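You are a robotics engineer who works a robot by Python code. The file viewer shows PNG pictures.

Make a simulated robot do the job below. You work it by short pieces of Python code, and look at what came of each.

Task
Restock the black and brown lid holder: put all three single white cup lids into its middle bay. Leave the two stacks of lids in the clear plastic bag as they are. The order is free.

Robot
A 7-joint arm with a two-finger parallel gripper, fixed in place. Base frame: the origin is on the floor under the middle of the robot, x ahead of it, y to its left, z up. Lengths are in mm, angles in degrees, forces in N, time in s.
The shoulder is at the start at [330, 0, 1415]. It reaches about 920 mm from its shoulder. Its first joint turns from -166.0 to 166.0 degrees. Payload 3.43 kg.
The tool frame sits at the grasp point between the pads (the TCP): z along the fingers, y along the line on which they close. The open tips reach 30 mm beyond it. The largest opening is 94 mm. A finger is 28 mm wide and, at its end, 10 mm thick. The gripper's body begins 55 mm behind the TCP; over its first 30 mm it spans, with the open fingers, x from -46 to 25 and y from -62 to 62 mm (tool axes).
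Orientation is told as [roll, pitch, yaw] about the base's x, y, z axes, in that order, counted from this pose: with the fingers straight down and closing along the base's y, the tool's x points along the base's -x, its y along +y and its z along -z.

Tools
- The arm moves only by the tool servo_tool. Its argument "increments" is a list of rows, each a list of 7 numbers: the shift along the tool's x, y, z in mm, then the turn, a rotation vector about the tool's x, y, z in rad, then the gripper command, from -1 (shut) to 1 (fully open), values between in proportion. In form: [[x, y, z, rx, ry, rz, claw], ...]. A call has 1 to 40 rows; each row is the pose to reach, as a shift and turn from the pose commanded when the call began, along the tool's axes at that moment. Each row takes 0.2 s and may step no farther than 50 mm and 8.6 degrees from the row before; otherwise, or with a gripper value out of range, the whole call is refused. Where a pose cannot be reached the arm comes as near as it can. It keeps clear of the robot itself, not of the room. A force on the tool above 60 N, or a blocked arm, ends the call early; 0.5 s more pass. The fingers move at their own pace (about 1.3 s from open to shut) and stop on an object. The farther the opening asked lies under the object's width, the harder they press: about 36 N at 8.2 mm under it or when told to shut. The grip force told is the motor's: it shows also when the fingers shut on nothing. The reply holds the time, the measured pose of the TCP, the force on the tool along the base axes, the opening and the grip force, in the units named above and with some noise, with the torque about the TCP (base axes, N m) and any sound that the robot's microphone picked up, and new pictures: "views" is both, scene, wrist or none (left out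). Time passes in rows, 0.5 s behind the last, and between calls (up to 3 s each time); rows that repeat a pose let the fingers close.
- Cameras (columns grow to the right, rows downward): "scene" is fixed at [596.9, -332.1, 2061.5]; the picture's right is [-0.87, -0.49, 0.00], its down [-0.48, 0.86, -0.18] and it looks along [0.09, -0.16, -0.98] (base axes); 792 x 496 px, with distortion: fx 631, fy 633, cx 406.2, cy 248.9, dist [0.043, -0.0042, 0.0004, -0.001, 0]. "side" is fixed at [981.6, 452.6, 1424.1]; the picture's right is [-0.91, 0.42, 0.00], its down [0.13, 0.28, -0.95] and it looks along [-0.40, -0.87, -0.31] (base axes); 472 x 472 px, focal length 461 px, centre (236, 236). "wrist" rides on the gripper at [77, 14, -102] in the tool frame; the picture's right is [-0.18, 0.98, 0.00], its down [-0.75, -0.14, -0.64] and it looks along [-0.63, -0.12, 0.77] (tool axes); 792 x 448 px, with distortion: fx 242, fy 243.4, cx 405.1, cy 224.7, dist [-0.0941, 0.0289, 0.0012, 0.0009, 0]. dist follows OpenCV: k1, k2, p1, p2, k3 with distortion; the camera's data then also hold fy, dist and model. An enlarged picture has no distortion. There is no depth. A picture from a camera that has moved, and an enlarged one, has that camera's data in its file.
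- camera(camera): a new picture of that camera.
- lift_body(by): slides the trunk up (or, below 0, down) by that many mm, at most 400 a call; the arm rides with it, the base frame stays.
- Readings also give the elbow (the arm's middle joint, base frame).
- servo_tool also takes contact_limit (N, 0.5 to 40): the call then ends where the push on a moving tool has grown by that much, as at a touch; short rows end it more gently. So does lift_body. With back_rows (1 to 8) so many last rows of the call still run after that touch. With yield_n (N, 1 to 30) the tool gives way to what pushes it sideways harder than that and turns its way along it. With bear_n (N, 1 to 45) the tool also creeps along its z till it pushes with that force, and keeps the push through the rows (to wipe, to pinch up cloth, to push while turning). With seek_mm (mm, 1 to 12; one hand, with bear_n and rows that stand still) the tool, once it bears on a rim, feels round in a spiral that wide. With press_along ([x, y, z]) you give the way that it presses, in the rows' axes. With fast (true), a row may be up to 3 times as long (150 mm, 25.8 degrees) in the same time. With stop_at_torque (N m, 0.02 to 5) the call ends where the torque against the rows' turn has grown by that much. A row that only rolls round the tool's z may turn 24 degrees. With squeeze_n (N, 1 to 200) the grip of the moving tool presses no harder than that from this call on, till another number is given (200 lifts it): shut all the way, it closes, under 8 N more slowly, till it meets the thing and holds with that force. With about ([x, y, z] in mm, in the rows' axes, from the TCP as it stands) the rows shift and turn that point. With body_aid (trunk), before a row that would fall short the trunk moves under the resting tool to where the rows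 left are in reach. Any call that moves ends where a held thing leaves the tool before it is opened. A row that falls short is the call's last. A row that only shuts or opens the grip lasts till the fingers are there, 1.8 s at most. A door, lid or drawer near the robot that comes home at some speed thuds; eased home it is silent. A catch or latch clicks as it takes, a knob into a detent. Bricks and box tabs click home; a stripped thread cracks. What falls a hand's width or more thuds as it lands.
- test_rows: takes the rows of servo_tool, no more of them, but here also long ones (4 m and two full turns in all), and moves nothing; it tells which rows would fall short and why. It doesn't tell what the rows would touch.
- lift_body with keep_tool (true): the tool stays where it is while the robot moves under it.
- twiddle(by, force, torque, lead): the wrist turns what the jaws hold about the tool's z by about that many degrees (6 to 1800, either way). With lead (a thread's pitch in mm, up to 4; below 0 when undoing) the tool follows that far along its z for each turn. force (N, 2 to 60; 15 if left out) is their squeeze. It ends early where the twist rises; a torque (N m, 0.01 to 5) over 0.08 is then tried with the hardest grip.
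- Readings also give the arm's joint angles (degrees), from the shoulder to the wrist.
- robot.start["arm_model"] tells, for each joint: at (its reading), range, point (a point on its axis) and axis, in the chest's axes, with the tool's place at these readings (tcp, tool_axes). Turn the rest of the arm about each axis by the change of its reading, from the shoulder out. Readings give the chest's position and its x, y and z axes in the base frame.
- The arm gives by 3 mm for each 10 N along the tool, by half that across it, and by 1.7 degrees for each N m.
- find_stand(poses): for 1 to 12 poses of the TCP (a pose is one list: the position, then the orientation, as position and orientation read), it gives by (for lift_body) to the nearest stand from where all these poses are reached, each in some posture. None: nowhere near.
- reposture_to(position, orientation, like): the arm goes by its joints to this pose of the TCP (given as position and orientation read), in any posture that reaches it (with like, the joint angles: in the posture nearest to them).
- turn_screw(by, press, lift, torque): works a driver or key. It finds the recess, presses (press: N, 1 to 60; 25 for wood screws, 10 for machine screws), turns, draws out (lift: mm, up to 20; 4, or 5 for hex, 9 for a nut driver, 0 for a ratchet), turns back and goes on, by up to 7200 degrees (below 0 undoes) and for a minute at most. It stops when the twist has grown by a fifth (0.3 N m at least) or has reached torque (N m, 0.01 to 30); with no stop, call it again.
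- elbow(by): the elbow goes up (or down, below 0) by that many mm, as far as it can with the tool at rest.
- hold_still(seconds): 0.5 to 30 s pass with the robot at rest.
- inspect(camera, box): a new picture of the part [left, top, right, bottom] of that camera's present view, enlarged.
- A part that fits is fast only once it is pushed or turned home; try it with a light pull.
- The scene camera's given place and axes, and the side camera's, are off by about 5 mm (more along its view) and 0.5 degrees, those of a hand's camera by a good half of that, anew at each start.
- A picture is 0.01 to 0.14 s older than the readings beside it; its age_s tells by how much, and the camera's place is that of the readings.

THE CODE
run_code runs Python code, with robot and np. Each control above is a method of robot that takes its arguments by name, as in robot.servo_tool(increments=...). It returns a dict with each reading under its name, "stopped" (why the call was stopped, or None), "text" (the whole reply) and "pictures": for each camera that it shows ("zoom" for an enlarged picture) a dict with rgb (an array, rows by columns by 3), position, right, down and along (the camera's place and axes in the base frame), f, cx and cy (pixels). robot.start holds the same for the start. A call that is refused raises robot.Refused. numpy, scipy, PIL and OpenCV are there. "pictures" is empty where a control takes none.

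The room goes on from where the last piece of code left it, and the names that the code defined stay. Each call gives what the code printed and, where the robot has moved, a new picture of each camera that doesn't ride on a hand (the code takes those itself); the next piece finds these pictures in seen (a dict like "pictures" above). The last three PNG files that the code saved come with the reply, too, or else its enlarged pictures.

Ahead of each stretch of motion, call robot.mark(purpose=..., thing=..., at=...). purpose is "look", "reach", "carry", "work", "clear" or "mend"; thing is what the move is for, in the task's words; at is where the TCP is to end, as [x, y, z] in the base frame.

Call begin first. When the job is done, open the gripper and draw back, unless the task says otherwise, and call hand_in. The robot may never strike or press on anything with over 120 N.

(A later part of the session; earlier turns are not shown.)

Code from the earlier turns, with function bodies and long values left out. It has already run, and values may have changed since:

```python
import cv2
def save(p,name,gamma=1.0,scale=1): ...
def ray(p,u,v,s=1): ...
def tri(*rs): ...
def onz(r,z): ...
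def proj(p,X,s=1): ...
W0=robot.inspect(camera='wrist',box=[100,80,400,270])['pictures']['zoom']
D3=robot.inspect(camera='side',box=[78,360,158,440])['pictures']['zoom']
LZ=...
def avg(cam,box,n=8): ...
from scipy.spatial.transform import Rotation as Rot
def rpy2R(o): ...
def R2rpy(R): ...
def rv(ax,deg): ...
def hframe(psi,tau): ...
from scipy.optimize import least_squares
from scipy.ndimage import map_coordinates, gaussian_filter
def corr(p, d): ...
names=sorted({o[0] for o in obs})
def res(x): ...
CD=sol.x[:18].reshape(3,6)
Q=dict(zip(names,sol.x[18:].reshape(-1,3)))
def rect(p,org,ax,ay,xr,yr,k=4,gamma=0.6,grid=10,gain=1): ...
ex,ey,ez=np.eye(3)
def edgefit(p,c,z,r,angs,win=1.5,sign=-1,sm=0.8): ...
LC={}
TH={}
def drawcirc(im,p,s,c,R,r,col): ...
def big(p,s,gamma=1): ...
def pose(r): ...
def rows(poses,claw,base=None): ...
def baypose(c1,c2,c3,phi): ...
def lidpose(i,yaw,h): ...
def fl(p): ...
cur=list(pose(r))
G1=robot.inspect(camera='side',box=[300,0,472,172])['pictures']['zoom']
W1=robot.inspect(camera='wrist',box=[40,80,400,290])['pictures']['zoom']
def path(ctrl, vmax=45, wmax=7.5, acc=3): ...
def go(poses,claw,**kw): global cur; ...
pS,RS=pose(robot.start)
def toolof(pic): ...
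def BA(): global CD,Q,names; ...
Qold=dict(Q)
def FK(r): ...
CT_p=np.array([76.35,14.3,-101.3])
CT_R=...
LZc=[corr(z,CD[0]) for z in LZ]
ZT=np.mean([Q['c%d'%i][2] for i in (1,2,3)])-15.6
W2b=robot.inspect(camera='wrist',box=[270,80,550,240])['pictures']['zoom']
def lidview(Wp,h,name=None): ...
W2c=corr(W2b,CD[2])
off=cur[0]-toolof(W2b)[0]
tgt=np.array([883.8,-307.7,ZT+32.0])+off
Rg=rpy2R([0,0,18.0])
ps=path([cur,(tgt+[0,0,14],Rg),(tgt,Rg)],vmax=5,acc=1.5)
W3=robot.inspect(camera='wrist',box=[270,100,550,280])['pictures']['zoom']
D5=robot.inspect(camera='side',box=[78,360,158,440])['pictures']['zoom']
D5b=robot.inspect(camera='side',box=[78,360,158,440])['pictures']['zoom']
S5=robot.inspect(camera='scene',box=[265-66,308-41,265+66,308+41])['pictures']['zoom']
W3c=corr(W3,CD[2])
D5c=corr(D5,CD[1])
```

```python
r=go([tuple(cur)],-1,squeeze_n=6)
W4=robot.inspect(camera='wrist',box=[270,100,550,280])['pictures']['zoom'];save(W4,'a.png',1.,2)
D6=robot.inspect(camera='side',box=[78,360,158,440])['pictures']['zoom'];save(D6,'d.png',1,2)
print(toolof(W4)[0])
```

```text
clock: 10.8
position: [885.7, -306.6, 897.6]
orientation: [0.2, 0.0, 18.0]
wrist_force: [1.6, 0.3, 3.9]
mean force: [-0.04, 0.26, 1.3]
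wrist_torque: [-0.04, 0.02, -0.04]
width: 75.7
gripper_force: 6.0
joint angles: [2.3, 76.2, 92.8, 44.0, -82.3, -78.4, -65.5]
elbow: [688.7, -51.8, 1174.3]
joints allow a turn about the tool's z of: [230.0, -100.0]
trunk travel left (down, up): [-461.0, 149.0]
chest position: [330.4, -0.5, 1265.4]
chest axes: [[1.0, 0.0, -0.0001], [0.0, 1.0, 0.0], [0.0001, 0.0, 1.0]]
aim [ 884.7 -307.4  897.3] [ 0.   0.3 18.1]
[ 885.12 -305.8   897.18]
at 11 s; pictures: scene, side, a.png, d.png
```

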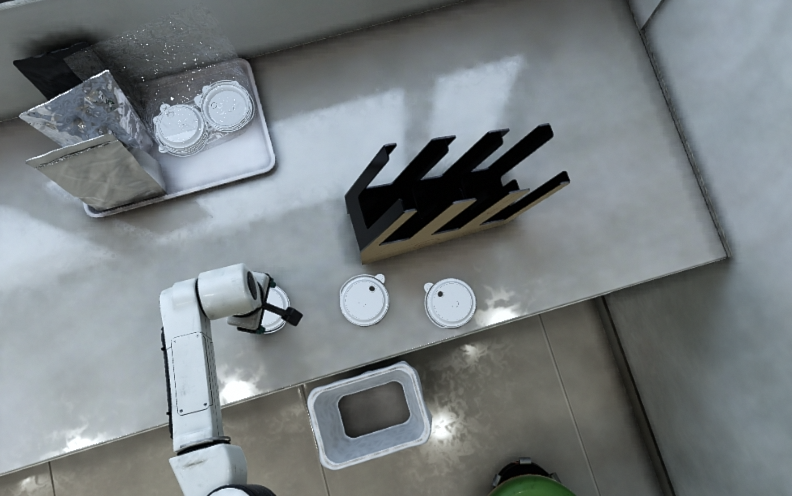

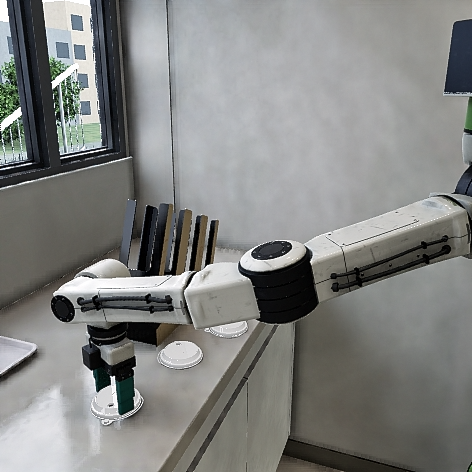

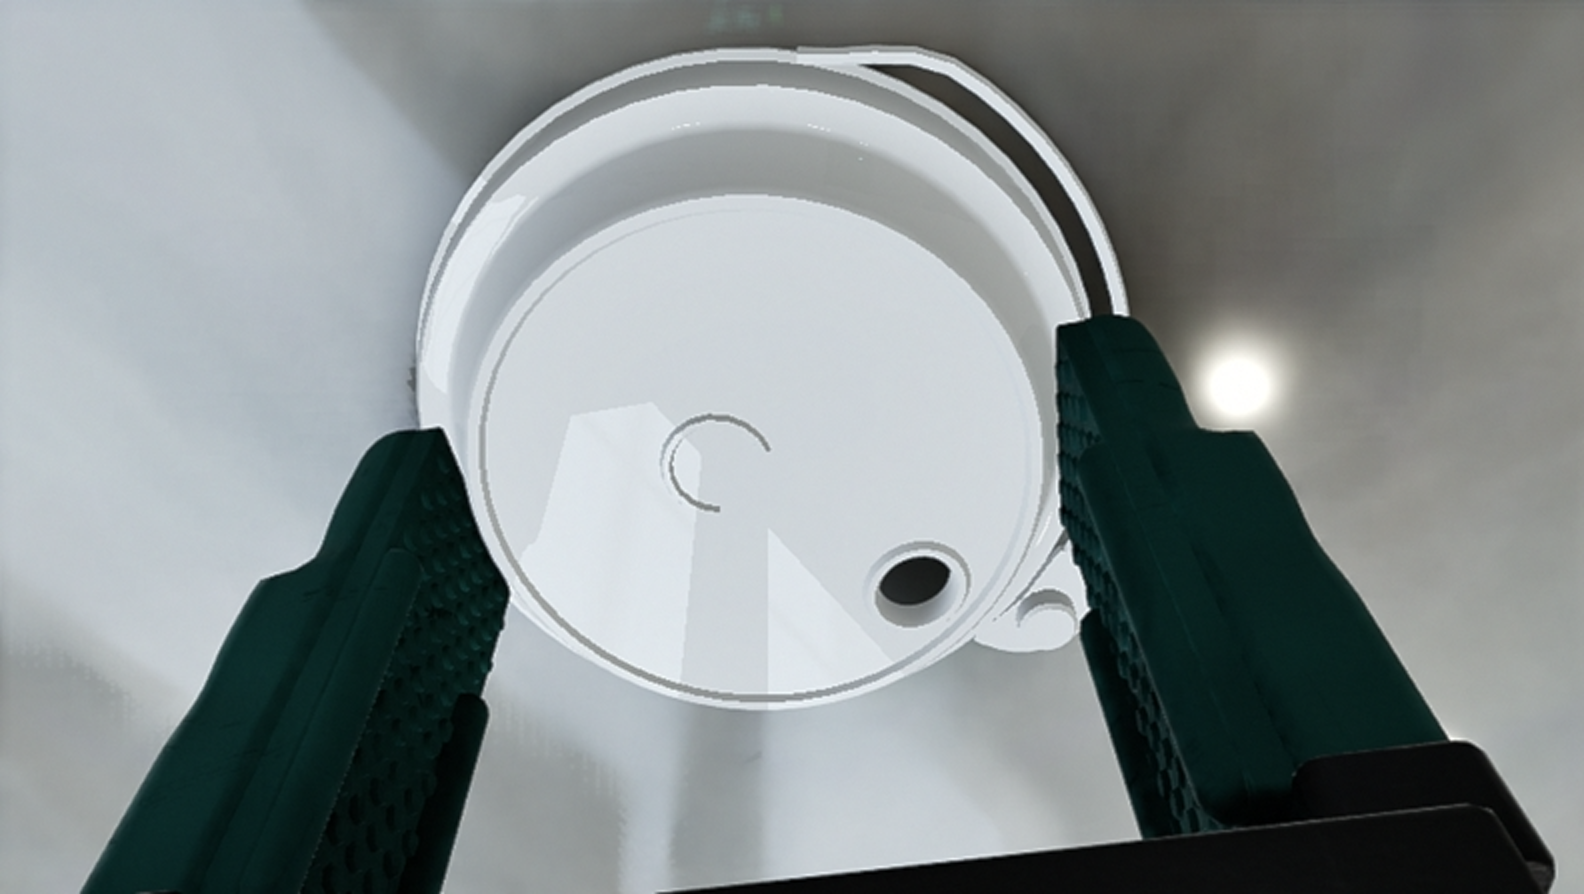

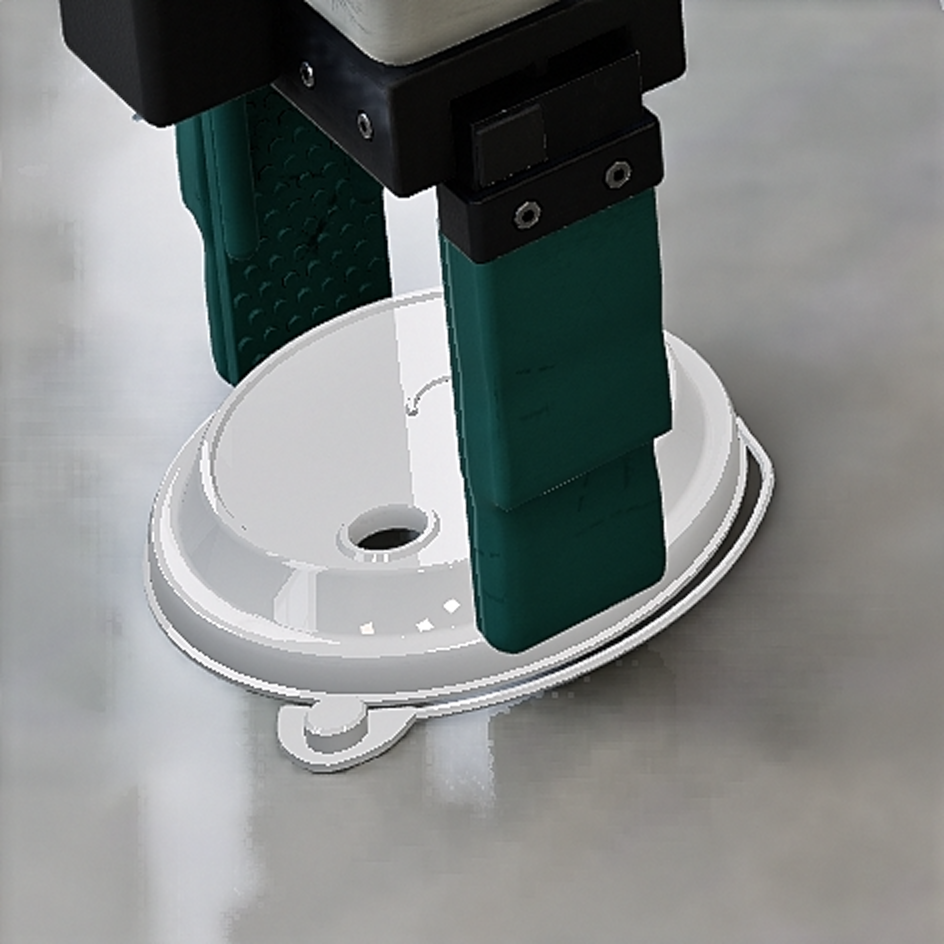

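```python
H=hframe(-135.05,22.1);e1,e2,e3=H.T
O=(Q['F1b']+Q['F2a'])/2+53.7*e2+0.7*e1
for k in ('F0a','F1b','F2a','F3a','B0a','B1a','bk','fk','fl','fb','bb'): print(k,(Q[k]-O)@H)
robot.mark(purpose='carry',thing='single white cup lid',at=fl(baypose(0,-10,-148,45)[0]))
r=go(path([cur,(cur[0]+[0,0,25],cur[1])],vmax=12,acc=2),-1)
W5=robot.inspect(camera='wrist',box=[270,100,550,280])['pictures']['zoom'];save(W5,'a.png',1.,2)
D7=robot.inspect(camera='side',box=[78,350,158,430])['pictures']['zoom'];save(D7,'d.png',1,2)
```

```text
F0a [-155.43  -53.17   -0.92]
F1b [-31.95 -53.5    1.24]
F2a [ 30.55 -53.9   -1.24]
F3a [131.89 -53.87  -0.84]
B0a [-154.58   53.48   -1.59]
B1a [-73.06  52.56  -1.23]
bk [-154.04   54.59 -217.27]
fk [-154.54  -52.27 -215.6 ]
fl [ 156.72  -53.57 -218.17]
fb [-115.62  -53.26 -327.92]
bb [-116.22   53.13 -327.37]
clock: 11.9
position: [884.7, -306.0, 922.3]
orientation: [0.1, 0.1, 18.0]
wrist_force: [-0.3, 0.2, -0.8]
wrist_torque: [0.0, 0.02, 0.0]
width: 75.6
gripper_force: 4.8
joint angles: [1.3, 77.9, 91.7, 46.7, -82.3, -80.6, -66.9]
elbow: [691.2, -49.0, 1188.2]
joints allow a turn about the tool's z of: [240.0, -100.0]
trunk travel left (down, up): [-461.0, 149.0]
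chest position: [330.5, -0.5, 1265.3]
chest axes: [[1.0, 0.0, -0.0002], [0.0, 1.0, 0.0], [0.0002, 0.0, 1.0]]
aim [ 884.7 -307.4  922.3] [ 0.   0.3 18.1]
at 12 s; pictures: scene, side, a.png, d.png
```

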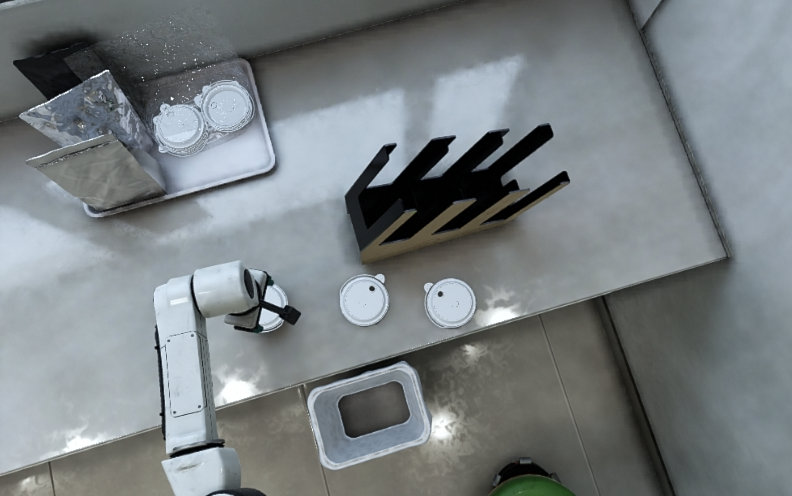

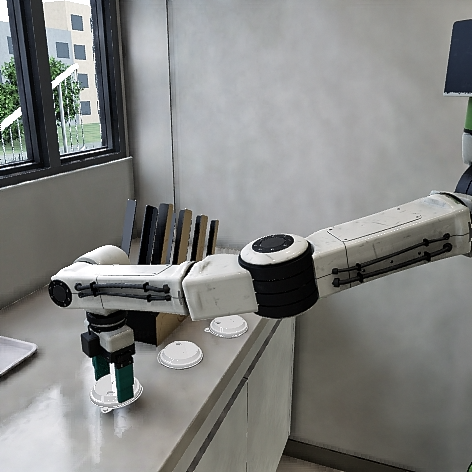

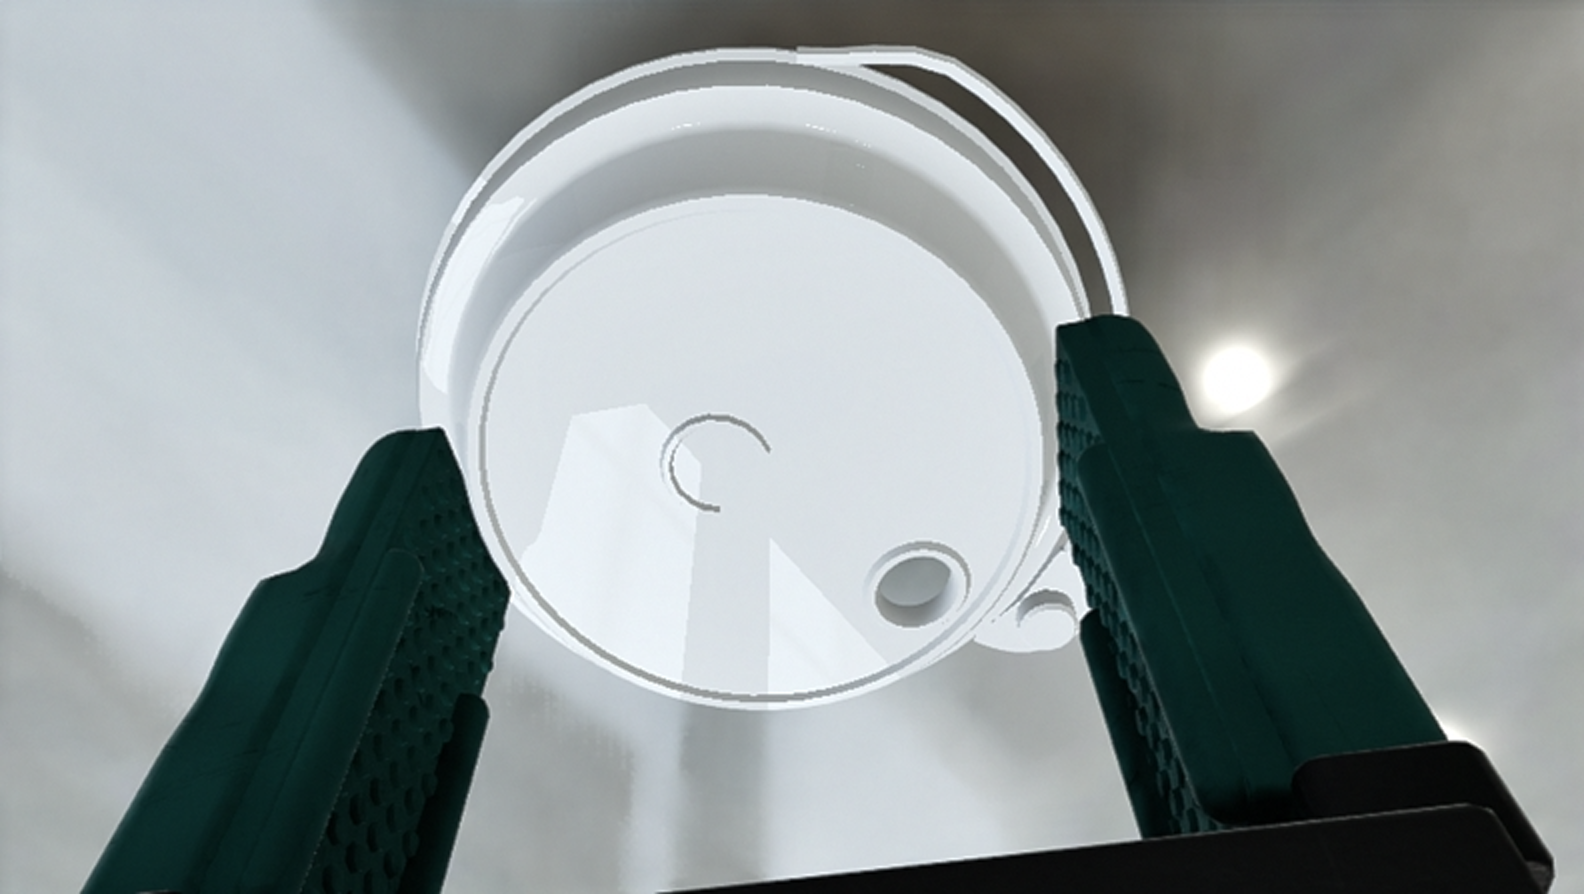

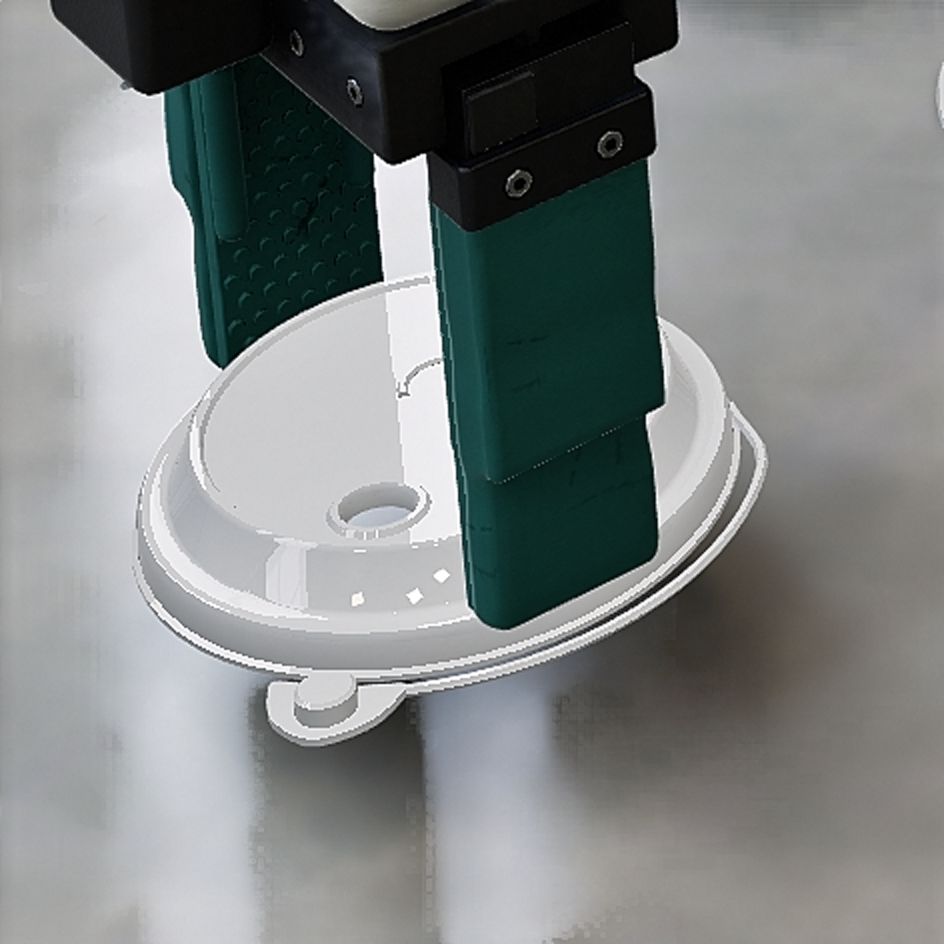

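```python
O=O-0.2*e1
boxes=[]
for s in (-1,1):
    y=sorted((s*51,s*54));yy=sorted((s*30,s*51))
    for a,b in ((-155,-132),(-72,-30),(30,72),(132,155)): boxes.append(((a,y[0],-216),(b,y[1],0)))
    boxes.append(((-155,y[0],-216),(155,y[1],-185.5)))
    for c in (-153,-51,51,153): boxes.append(((c-1.5,yy[0],-216),(c+1.5,yy[1],-1)))
for c in (-153,-51,51,153): boxes.append(((c-1.5,-51,-216),(c+1.5,51,-158)))
boxes.append(((-155,-54,-330),(155,54,-213)))
BX=np.array(boxes,float)
def boxpts(lo,hi,st=3):
    g=[np.linspace(l,h,max(2,int((h-l)/st)+1)) for l,h in zip(lo,hi)]
    X=np.stack(np.meshgrid(*g),-1).reshape(-1,3);m=(np.isclose(X,lo)|np.isclose(X,hi)).any(1);return X[m]
def ring(r,z,a0=0,a1=360,c=(0,0)):
    a=np.radians(np.arange(a0,a1,2));return np.c_[c[0]+r*np.cos(a),c[1]+r*np.sin(a),np.full(len(a),z)]
def parts(w=76,lid=True,lx=1.5,tab=135):
    d={}
    h=w/2
    d['fing']=np.vstack([boxpts((-14,h,2),(14,h+10,30),2),boxpts((-15,h,-65),(15,h+15,2))]);d['fing']=np.vstack([d['fing'],d['fing']*[1,-1,1]])
    d['rail']=boxpts((-25,-52,-105),(25,52,-55),5);d['box']=boxpts((-46,-16,-95),(-22,16,-56))
    d['cam']=np.vstack([boxpts((62,-3,-130),(102,35,-92),5),boxpts((35,0,-120),(70,20,-105),5)])
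    d['wrist']=np.vstack([ring(48,z) for z in range(-165,-104,10)]+[ring(120,z) for z in (-165,-245)])
    if lid:
        t=np.radians(tab)
        d['lid']=np.vstack([ring(47,38),ring(47,30)])+[lx,0,0]
        d['tab']=np.vstack([ring(51.7,38,tab-100,tab),ring(9.5,38,c=(52*np.cos(t),52*np.sin(t)))])+[lx,0,0]
    return d
def clear(ps,**kw):
    d=parts(**kw);out={}
    for k,X in d.items():
        m=[]
        for p,R in ps:
            Y=((X@R.T+p)-O)@H
            q=np.maximum(BX[None,:,0]-Y[:,None],Y[:,None]-BX[None,:,1])
            m.append((np.linalg.norm(np.maximum(q,0),axis=2)+np.minimum(q.max(2),0)).min())
        out[k]=(round(float(min(m)),1),int(np.argmin(m)))
    return out
for phi,c2 in ((45,-16),(43,-15),(42,-15),(41,-14.5)):
    print(phi,c2,clear([baypose(-1.2,c2,c3,phi) for c3 in (0,-60,-120,-149)]),clear([baypose(-1.2,c2,-149,phi)],w=84,lid=False)['fing'])
PHI=43;C2=-15
ps=path([cur,(cur[0]+[-20,0,130],cur[1]),baypose(-50,-190,70,35),baypose(-1.2,C2,95,PHI),baypose(-1.2,C2,42,PHI)],vmax=42,wmax=7)
print(len(ps),clear(ps),clear(ps[:-4]));print(robot.test_rows(increments=rows(ps+[baypose(-1.2,C2,-149,PHI)],-1))['text'])
G1c=corr(G1,CD[1]);p,R=toolof(W1)
a=[rect(G1c,p+R@np.array([x,0,0]),R[:,1],-R[:,2],(-70,70),(20,120),k=5,gamma=.5) for x in (-46,-22)]
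save(np.concatenate(a,1),'a.png')
```

```text
45 -16 {'fing': (2.8, 3), 'rail': (3.8, 2), 'box': (11.5, 2), 'cam': (46.1, 3), 'wrist': (28.0, 3), 'lid': (2.5, 3), 'tab': (3.5, 2)} (-0.3, 0)
43 -15 {'fing': (3.9, 3), 'rail': (3.8, 2), 'box': (8.0, 3), 'cam': (42.0, 2), 'wrist': (22.9, 3), 'lid': (2.5, 3), 'tab': (3.5, 2)} (1.0, 0)
42 -15 {'fing': (4.4, 3), 'rail': (3.8, 2), 'box': (6.7, 2), 'cam': (40.4, 3), 'wrist': (20.8, 3), 'lid': (2.5, 3), 'tab': (2.9, 3)} (1.7, 0)
41 -14.5 {'fing': (5.0, 3), 'rail': (3.8, 2), 'box': (4.8, 3), 'cam': (38.3, 3), 'wrist': (18.2, 3), 'lid': (2.5, 3), 'tab': (2.7, 3)} (2.4, 0)
21 {'fing': (17.5, 20), 'rail': (82.1, 8), 'box': (99.1, 20), 'cam': (128.1, 20), 'wrist': (104.8, 5), 'lid': (15.6, 20), 'tab': (8.9, 20)} {'fing': (50.1, 9), 'rail': (82.1, 8), 'box': (123.8, 10), 'cam': (130.2, 6), 'wrist': (104.8, 5), 'lid': (48.8, 9), 'tab': (78.7, 16)}
every row is in reach
at 12 s; pictures: scene, side, a.png
```

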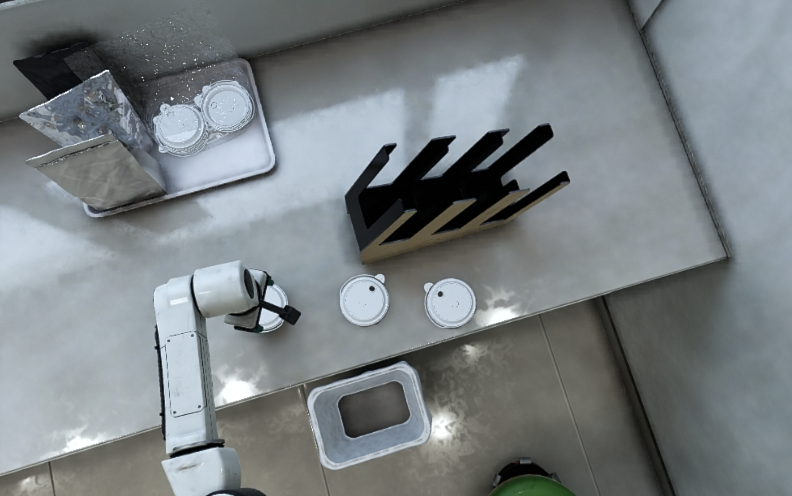

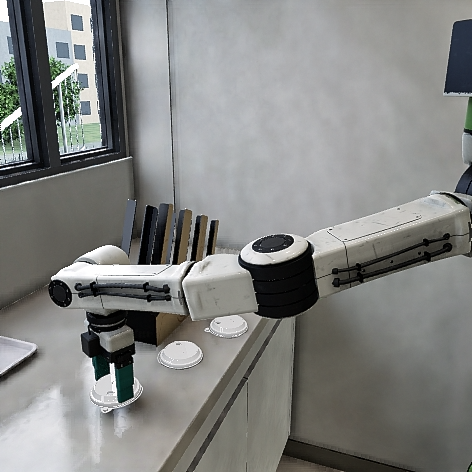

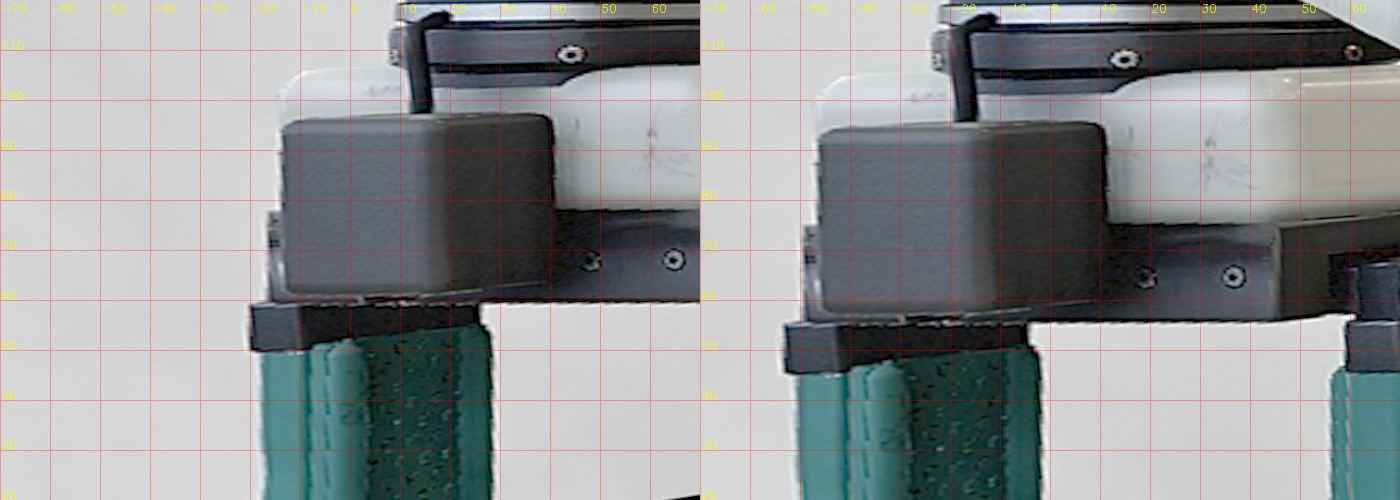

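```python
PHI=42;C2=-14.5
ps=path([cur,(cur[0]+[-20,0,130],cur[1]),baypose(-50,-190,70,35),baypose(-1.2,C2,95,PHI),baypose(-1.2,C2,42,PHI)],vmax=42,wmax=7)
r=go(ps,-1)
def inbay(p,R):
    tip=(p+30*R[:,2]-O)@H;Rr=baypose(0,0,0,PHI)[1]
    return tip,np.degrees(Rot.from_matrix(R@Rr.T).as_rotvec())@H
W6=robot.inspect(camera='wrist',box=[220,70,600,300])['pictures']['zoom'];save(W6,'a.png',.6,2)
print(inbay(*toolof(W6)))
D8=robot.inspect(camera='side',box=[135,160,235,260])['pictures']['zoom'];save(D8,'b.png',.7,2)
S8=robot.inspect(camera='scene',box=[410,120,542,230])['pictures']['zoom'];save(S8,'c.png',.6,2)
```

```text
clock: 16.6
position: [594.1, -657.3, 1175.6]
orientation: [-42.5, -22.4, 45.1]
wrist_force: [0.1, -0.5, 0.2]
wrist_torque: [0.0, -0.02, -0.02]
width: 75.6
gripper_force: 6.1
joint angles: [45.8, 102.4, 94.3, 60.9, -56.2, -87.3, -143.0]
elbow: [555.4, -284.5, 1344.4]
joints allow a turn about the tool's z of: [320.0, -30.0]
trunk travel left (down, up): [-461.0, 149.0]
chest position: [330.3, -0.7, 1264.4]
chest axes: [[1.0, 0.0, -0.0002], [0.0, 1.0, 0.0001], [0.0002, -0.0001, 1.0]]
aim [ 595.35 -659.   1179.35] [-42.   -22.1   44.95]
(array([  2.52, -15.18,  37.6 ]), array([0.29, 0.4 , 0.07]))
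at 17 s; pictures: scene, side, a.png, b.png, c.png
```

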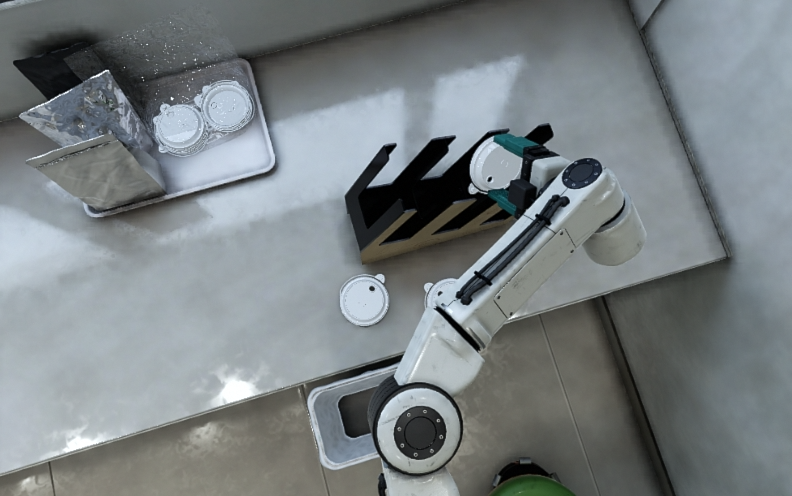

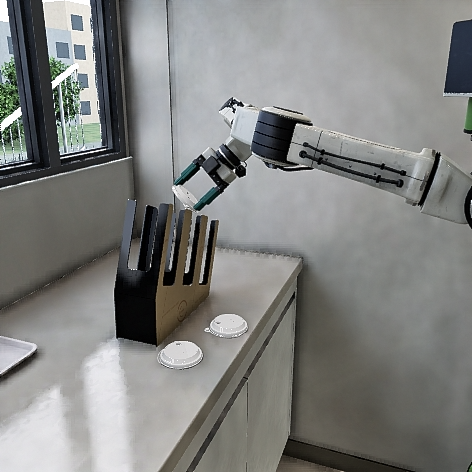

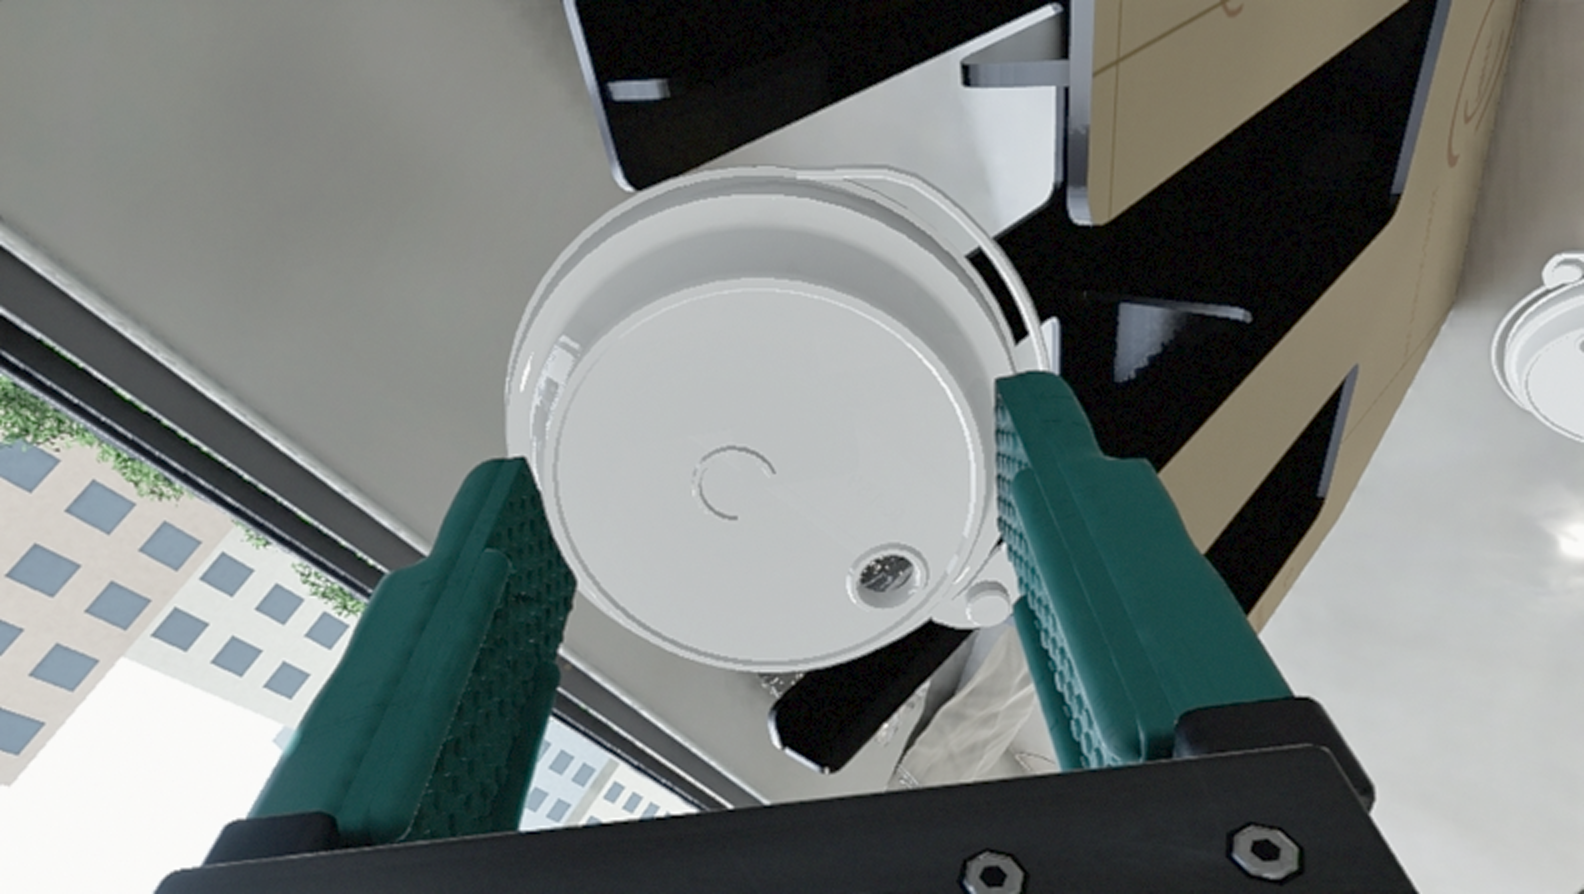

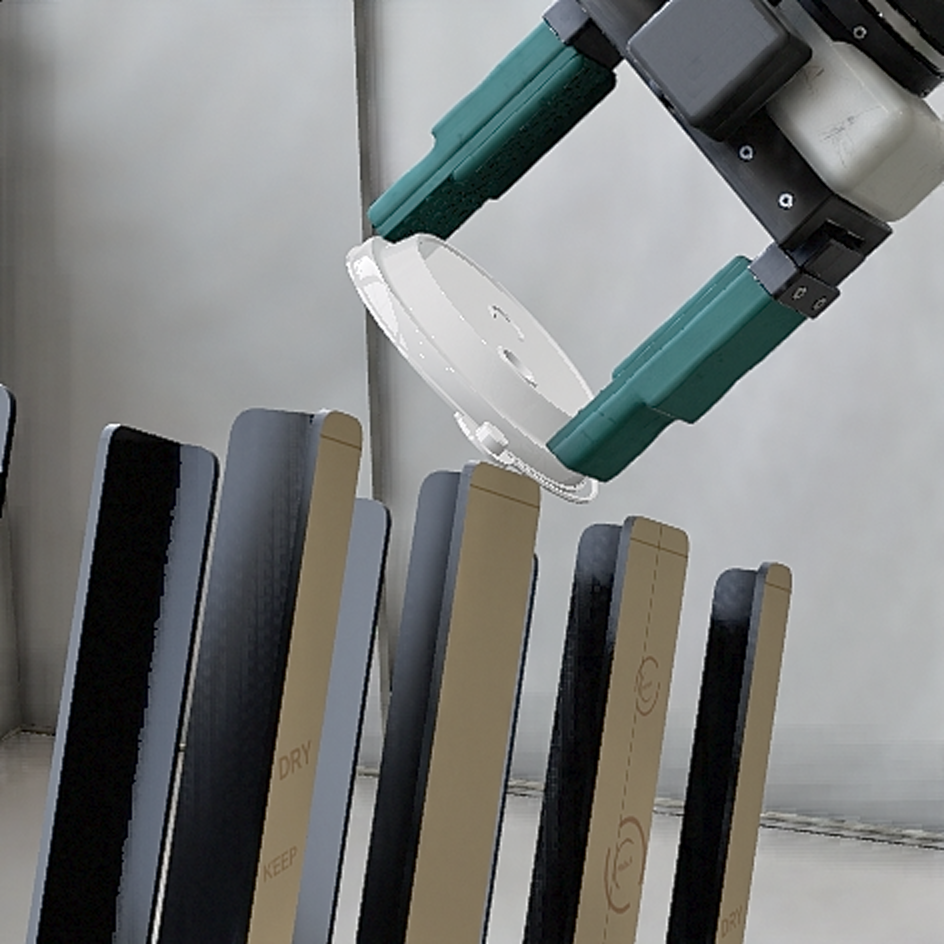

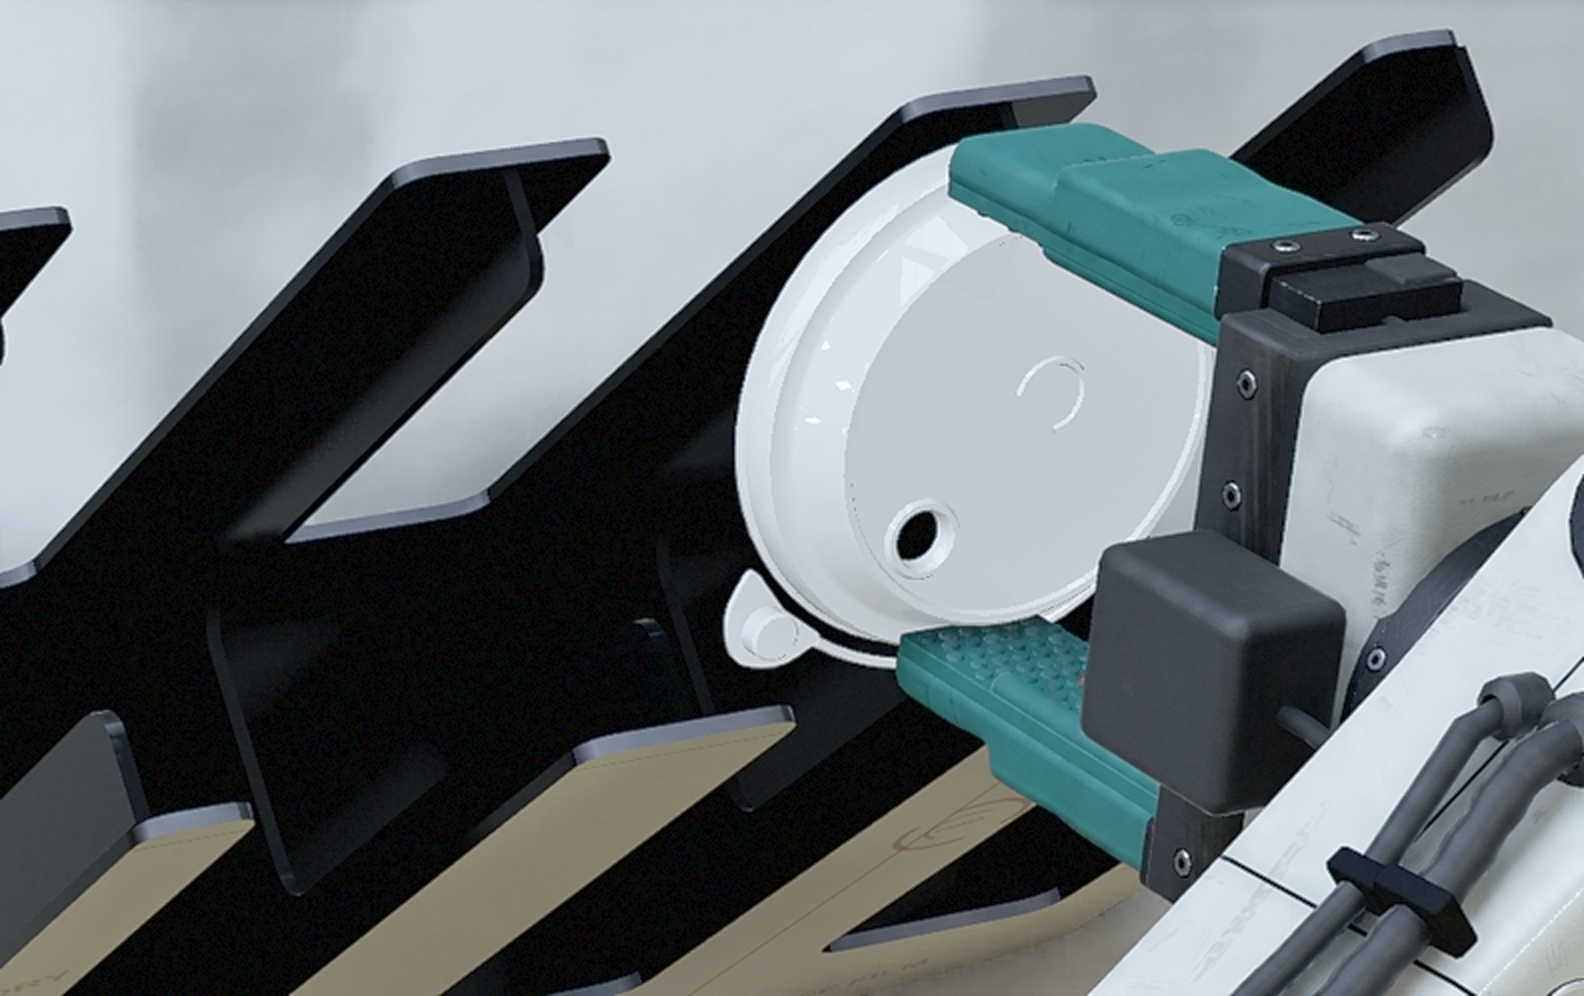

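```python
def overlay(pic,cd,s=2,gamma=.6,tool=None,w=75.6):
    p=corr(pic,cd);im=big(pic,s,gamma)
    def seg(a,b,col):
        X=np.linspace(a,b,max(2,int(np.linalg.norm(np.subtract(a,b))/1.5)))
        X=X[(X-p['position'])@p['along']>20]
        if len(X)==0:return
        for u,v in proj(p,X,s):
            if abs(u)<5000 and abs(v)<5000: cv2.circle(im,(int(round(u)),int(round(v))),1,col,-1)
    def poly(L,col,T=lambda x:O+H@np.array(x,float)):
        for a,b in zip(L[:-1],L[1:]):seg(T(a),T(b),col)
    for y in (-54,51): poly([(-72,y,-185.5),(-72,y,0),(-30,y,0),(-30,y,-185.5),(30,y,-185.5),(30,y,0),(72,y,0),(72,y,-185.5)],(255,0,0))
    for x in (-49.5,49.5): poly([(x,-51,-1),(x,-30,-1),(x,-30,-158),(x,30,-158),(x,30,-1),(x,51,-1)],(0,255,0))
    if tool is not None:
        tp,tR=tool;T=lambda x:tp+tR@np.array(x,float)
        for y in (-w/2-.5,w/2+.5): poly([(-13.7,y,5),(-13.7,y,30),(13.7,y,30),(13.7,y,5)],(255,255,0),T)
    return im
tl=toolof(W6)
save(overlay(W6,CD[2],tool=tl),'a.png');save(overlay(D8,CD[1],tool=tl),'b.png');save(overlay(S8,CD[0],tool=tl),'c.png')
S8c,D8c,W6c=corr(S8,CD[0]),corr(D8,CD[1]),corr(W6,CD[2])
for n,a,b,c in (('hole',(923,537),(518,366),(886,576)),('c',(1050,394),(508,322),(735,483))):
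    X,e=tri(ray(S8c,*a,2),ray(D8c,*b,2));print(n,(X-O)@H,e,tl[1].T@(X-tl[0]))
    X,e=tri(ray(S8c,*a,2),ray(D8c,*b,2),ray(W6c,*c,2));print(n,(X-O)@H,e,tl[1].T@(X-tl[0]))
```

```text
hole [-16.98 -36.02  31.95] [0.09559811256308716, 0.09559811256287083] [-19.48  19.29  20.27]
hole [-14.71 -34.57  31.25] [1.771816382535905, 1.028128930667184, 1.6413558860208144] [-17.21  18.68  21.76]
c [  5.8  -19.98  46.75] [0.04532806171371559, 0.045328061713660724] [ 3.21 -2.62 19.98]
c [  8.41 -18.54  45.99] [1.8493227138781516, 1.1395598463588044, 1.6141017787321728] [ 5.83 -3.18 21.49]
at 17 s; pictures: a.png, b.png, c.png
```

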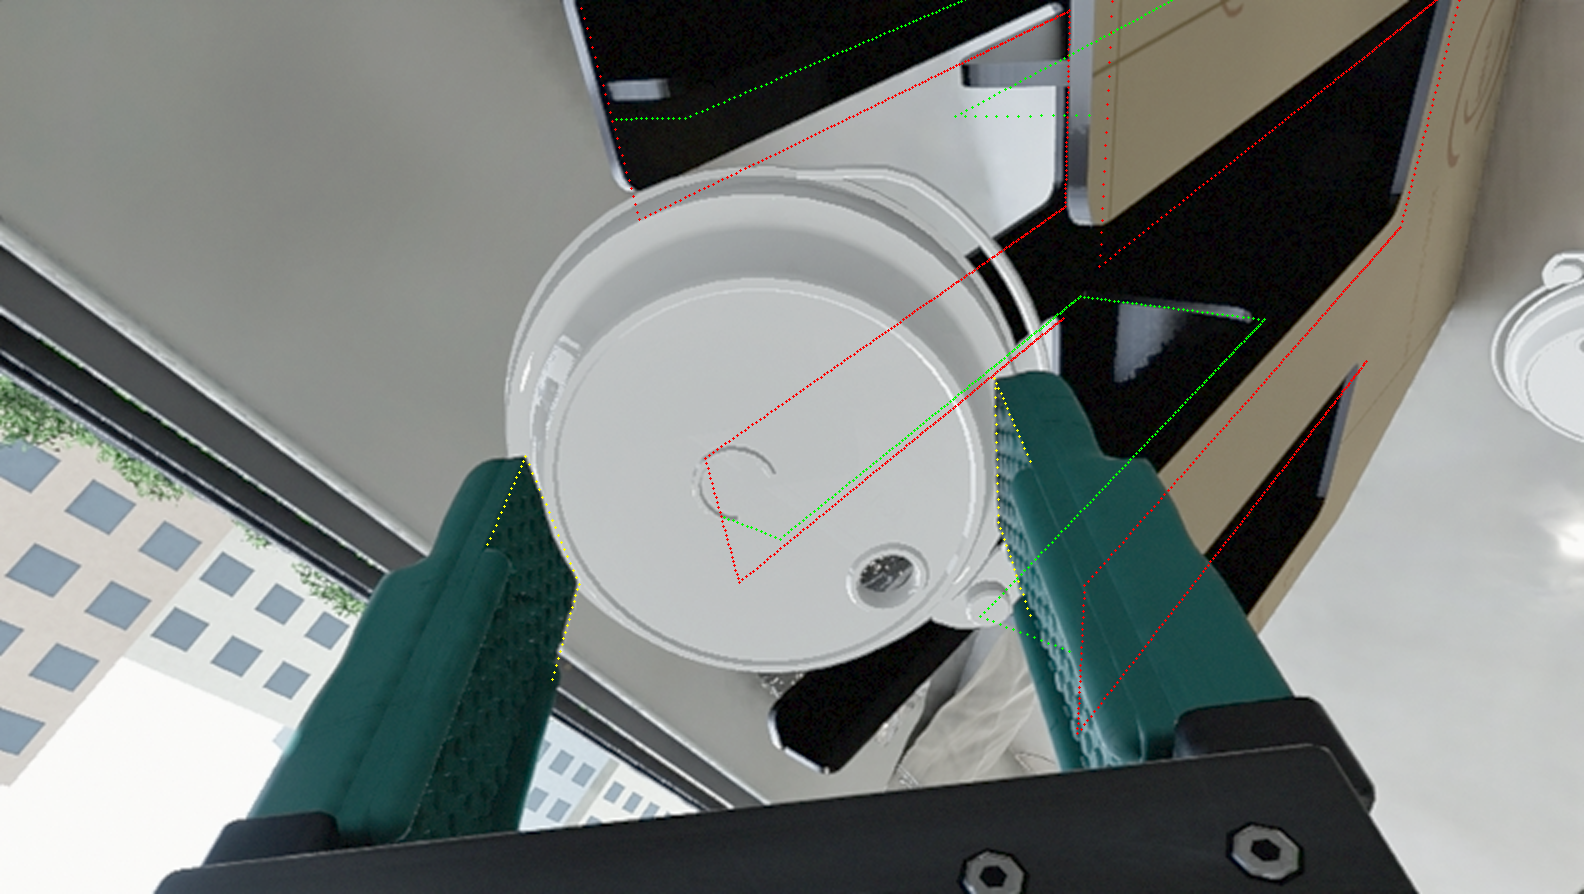

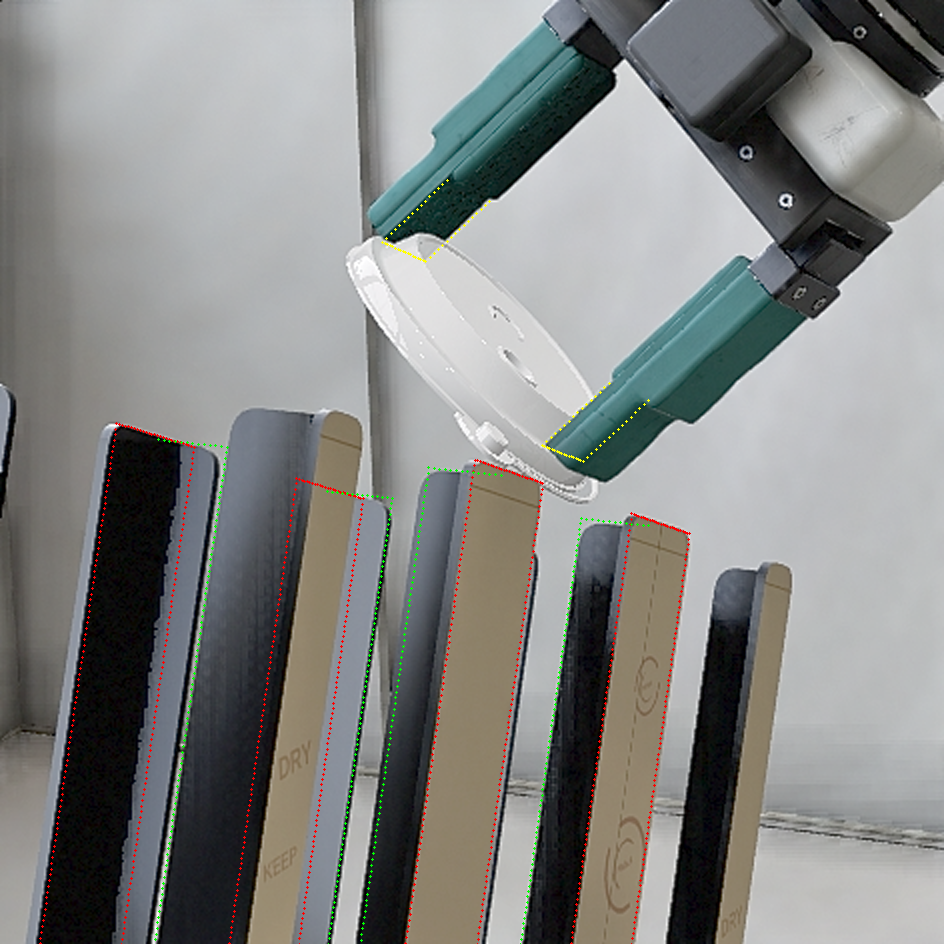

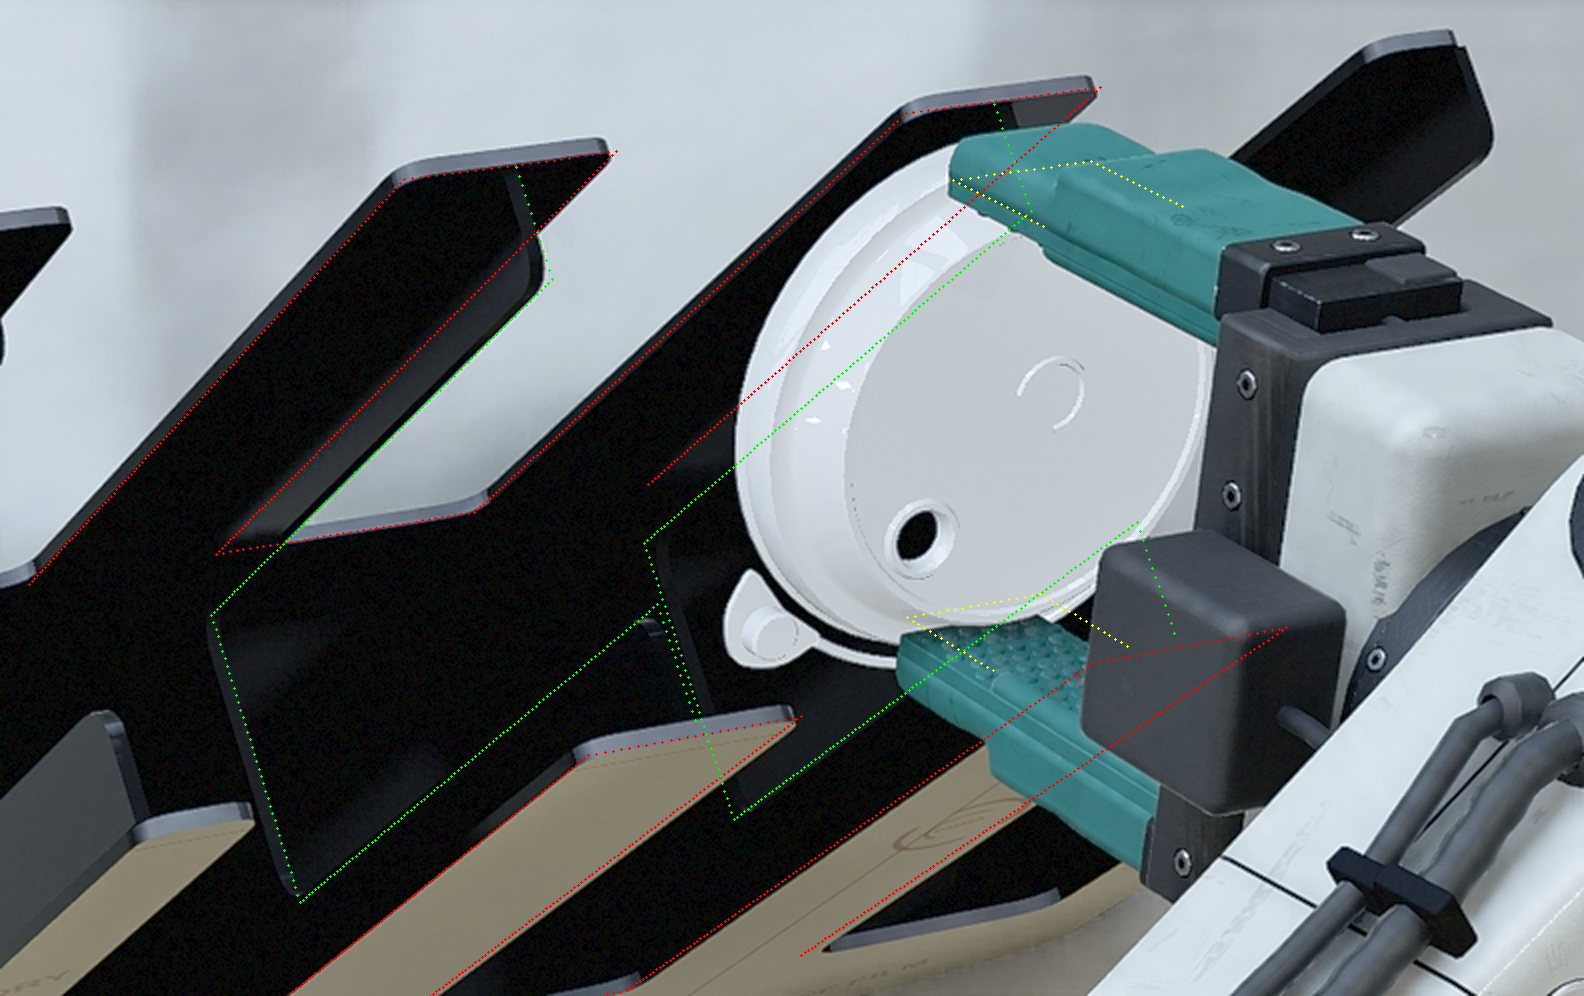

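```python
def fitholder(pic,edges,x0,win=(7,4,3),rs=0.3):
    p=corr(pic,CD[2]);g=gaussian_filter(np.sqrt(pic['rgb'].astype(float).mean(2)),0.8);x=np.array(x0,float)
    T=lambda L,x:O+(np.atleast_2d(L)@Rot.from_rotvec(np.radians(x[3:])).as_matrix().T+x[:3])@H.T
    g=gaussian_filter(pic['rgb'].astype(float).mean(2),0.8)
    for w in win:
        ob=[]
        for j,(a,b) in enumerate(edges):
            Ls=np.linspace(a,b,10);uv=proj(p,T(Ls,x));t=uv[-1]-uv[0];n=np.array([-t[1],t[0]])/np.linalg.norm(t)
            for Lp,q in zip(Ls,uv):
                if not(8<q[0]<g.shape[1]-8 and 8<q[1]<g.shape[0]-8):continue
                s=np.arange(-w,w,.1);v=map_coordinates(g,[q[1]+s*n[1],q[0]+s*n[0]],order=3);k=np.argmax(abs(np.gradient(v)))
                ob.append((Lp,q+s[k]*n,n,j))
        Ls,U,N,J=map(np.array,zip(*ob))
        f=lambda x:np.r_[((proj(p,T(Ls,x))-U)*N).sum(1)/.7,x[3:]/rs]
        s=least_squares(f,x,loss='soft_l1');x=s.x
    print(x,[round(float(np.median(s.fun[:-3][J==j])*.7),2) for j in sorted(set(J))]);return x
edges=[((30,-54,-15),(30,-54,-120)),((-30,-54,-60),(-30,-54,-170)),((-15,-54,-185.5),(20,-54,-185.5)),((49.5,-49,-1.5),(49.5,-40,-1.5)),((49.5,49,-1.5),(49.5,40,-1.5)),
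((30,51,-30),(30,51,-110)),((-30,51,-145),(-30,51,-172)),((-18,51,-185.5),(0,51,-185.5)),((38,54,0),(62,54,0)),((38,-51,0),(46,-51,0)),((-72,-54,-75),(-72,-54,-170))]
xh=fitholder(W6,edges,[2.6,1.6,-.6,0,0,0])
print(inbay(*tl)[0]-xh[:3], inbay(*pose(r))[0]-xh[:3])
# lid in the hand
W5c=corr(W5,CD[2]);t5=toolof(W5)
save(rect(W5c,t5[0]+t5[1]@[0,0,37.5],t5[1][:,0],t5[1][:,1],(-55,55),(-55,55),k=8,gamma=1.5,grid=5),'a.png')
```

```text
[ 3.39  3.41 -0.01  0.21  0.45 -0.13] [-0.53, -2.21, 1.12, -0.36, -0.54, 1.13, 1.94, 0.33, -1.11, 0.55, -2.44]
[ -0.87 -18.59  37.61] [ -3.63 -19.83  38.57]
at 17 s; pictures: a.png
```

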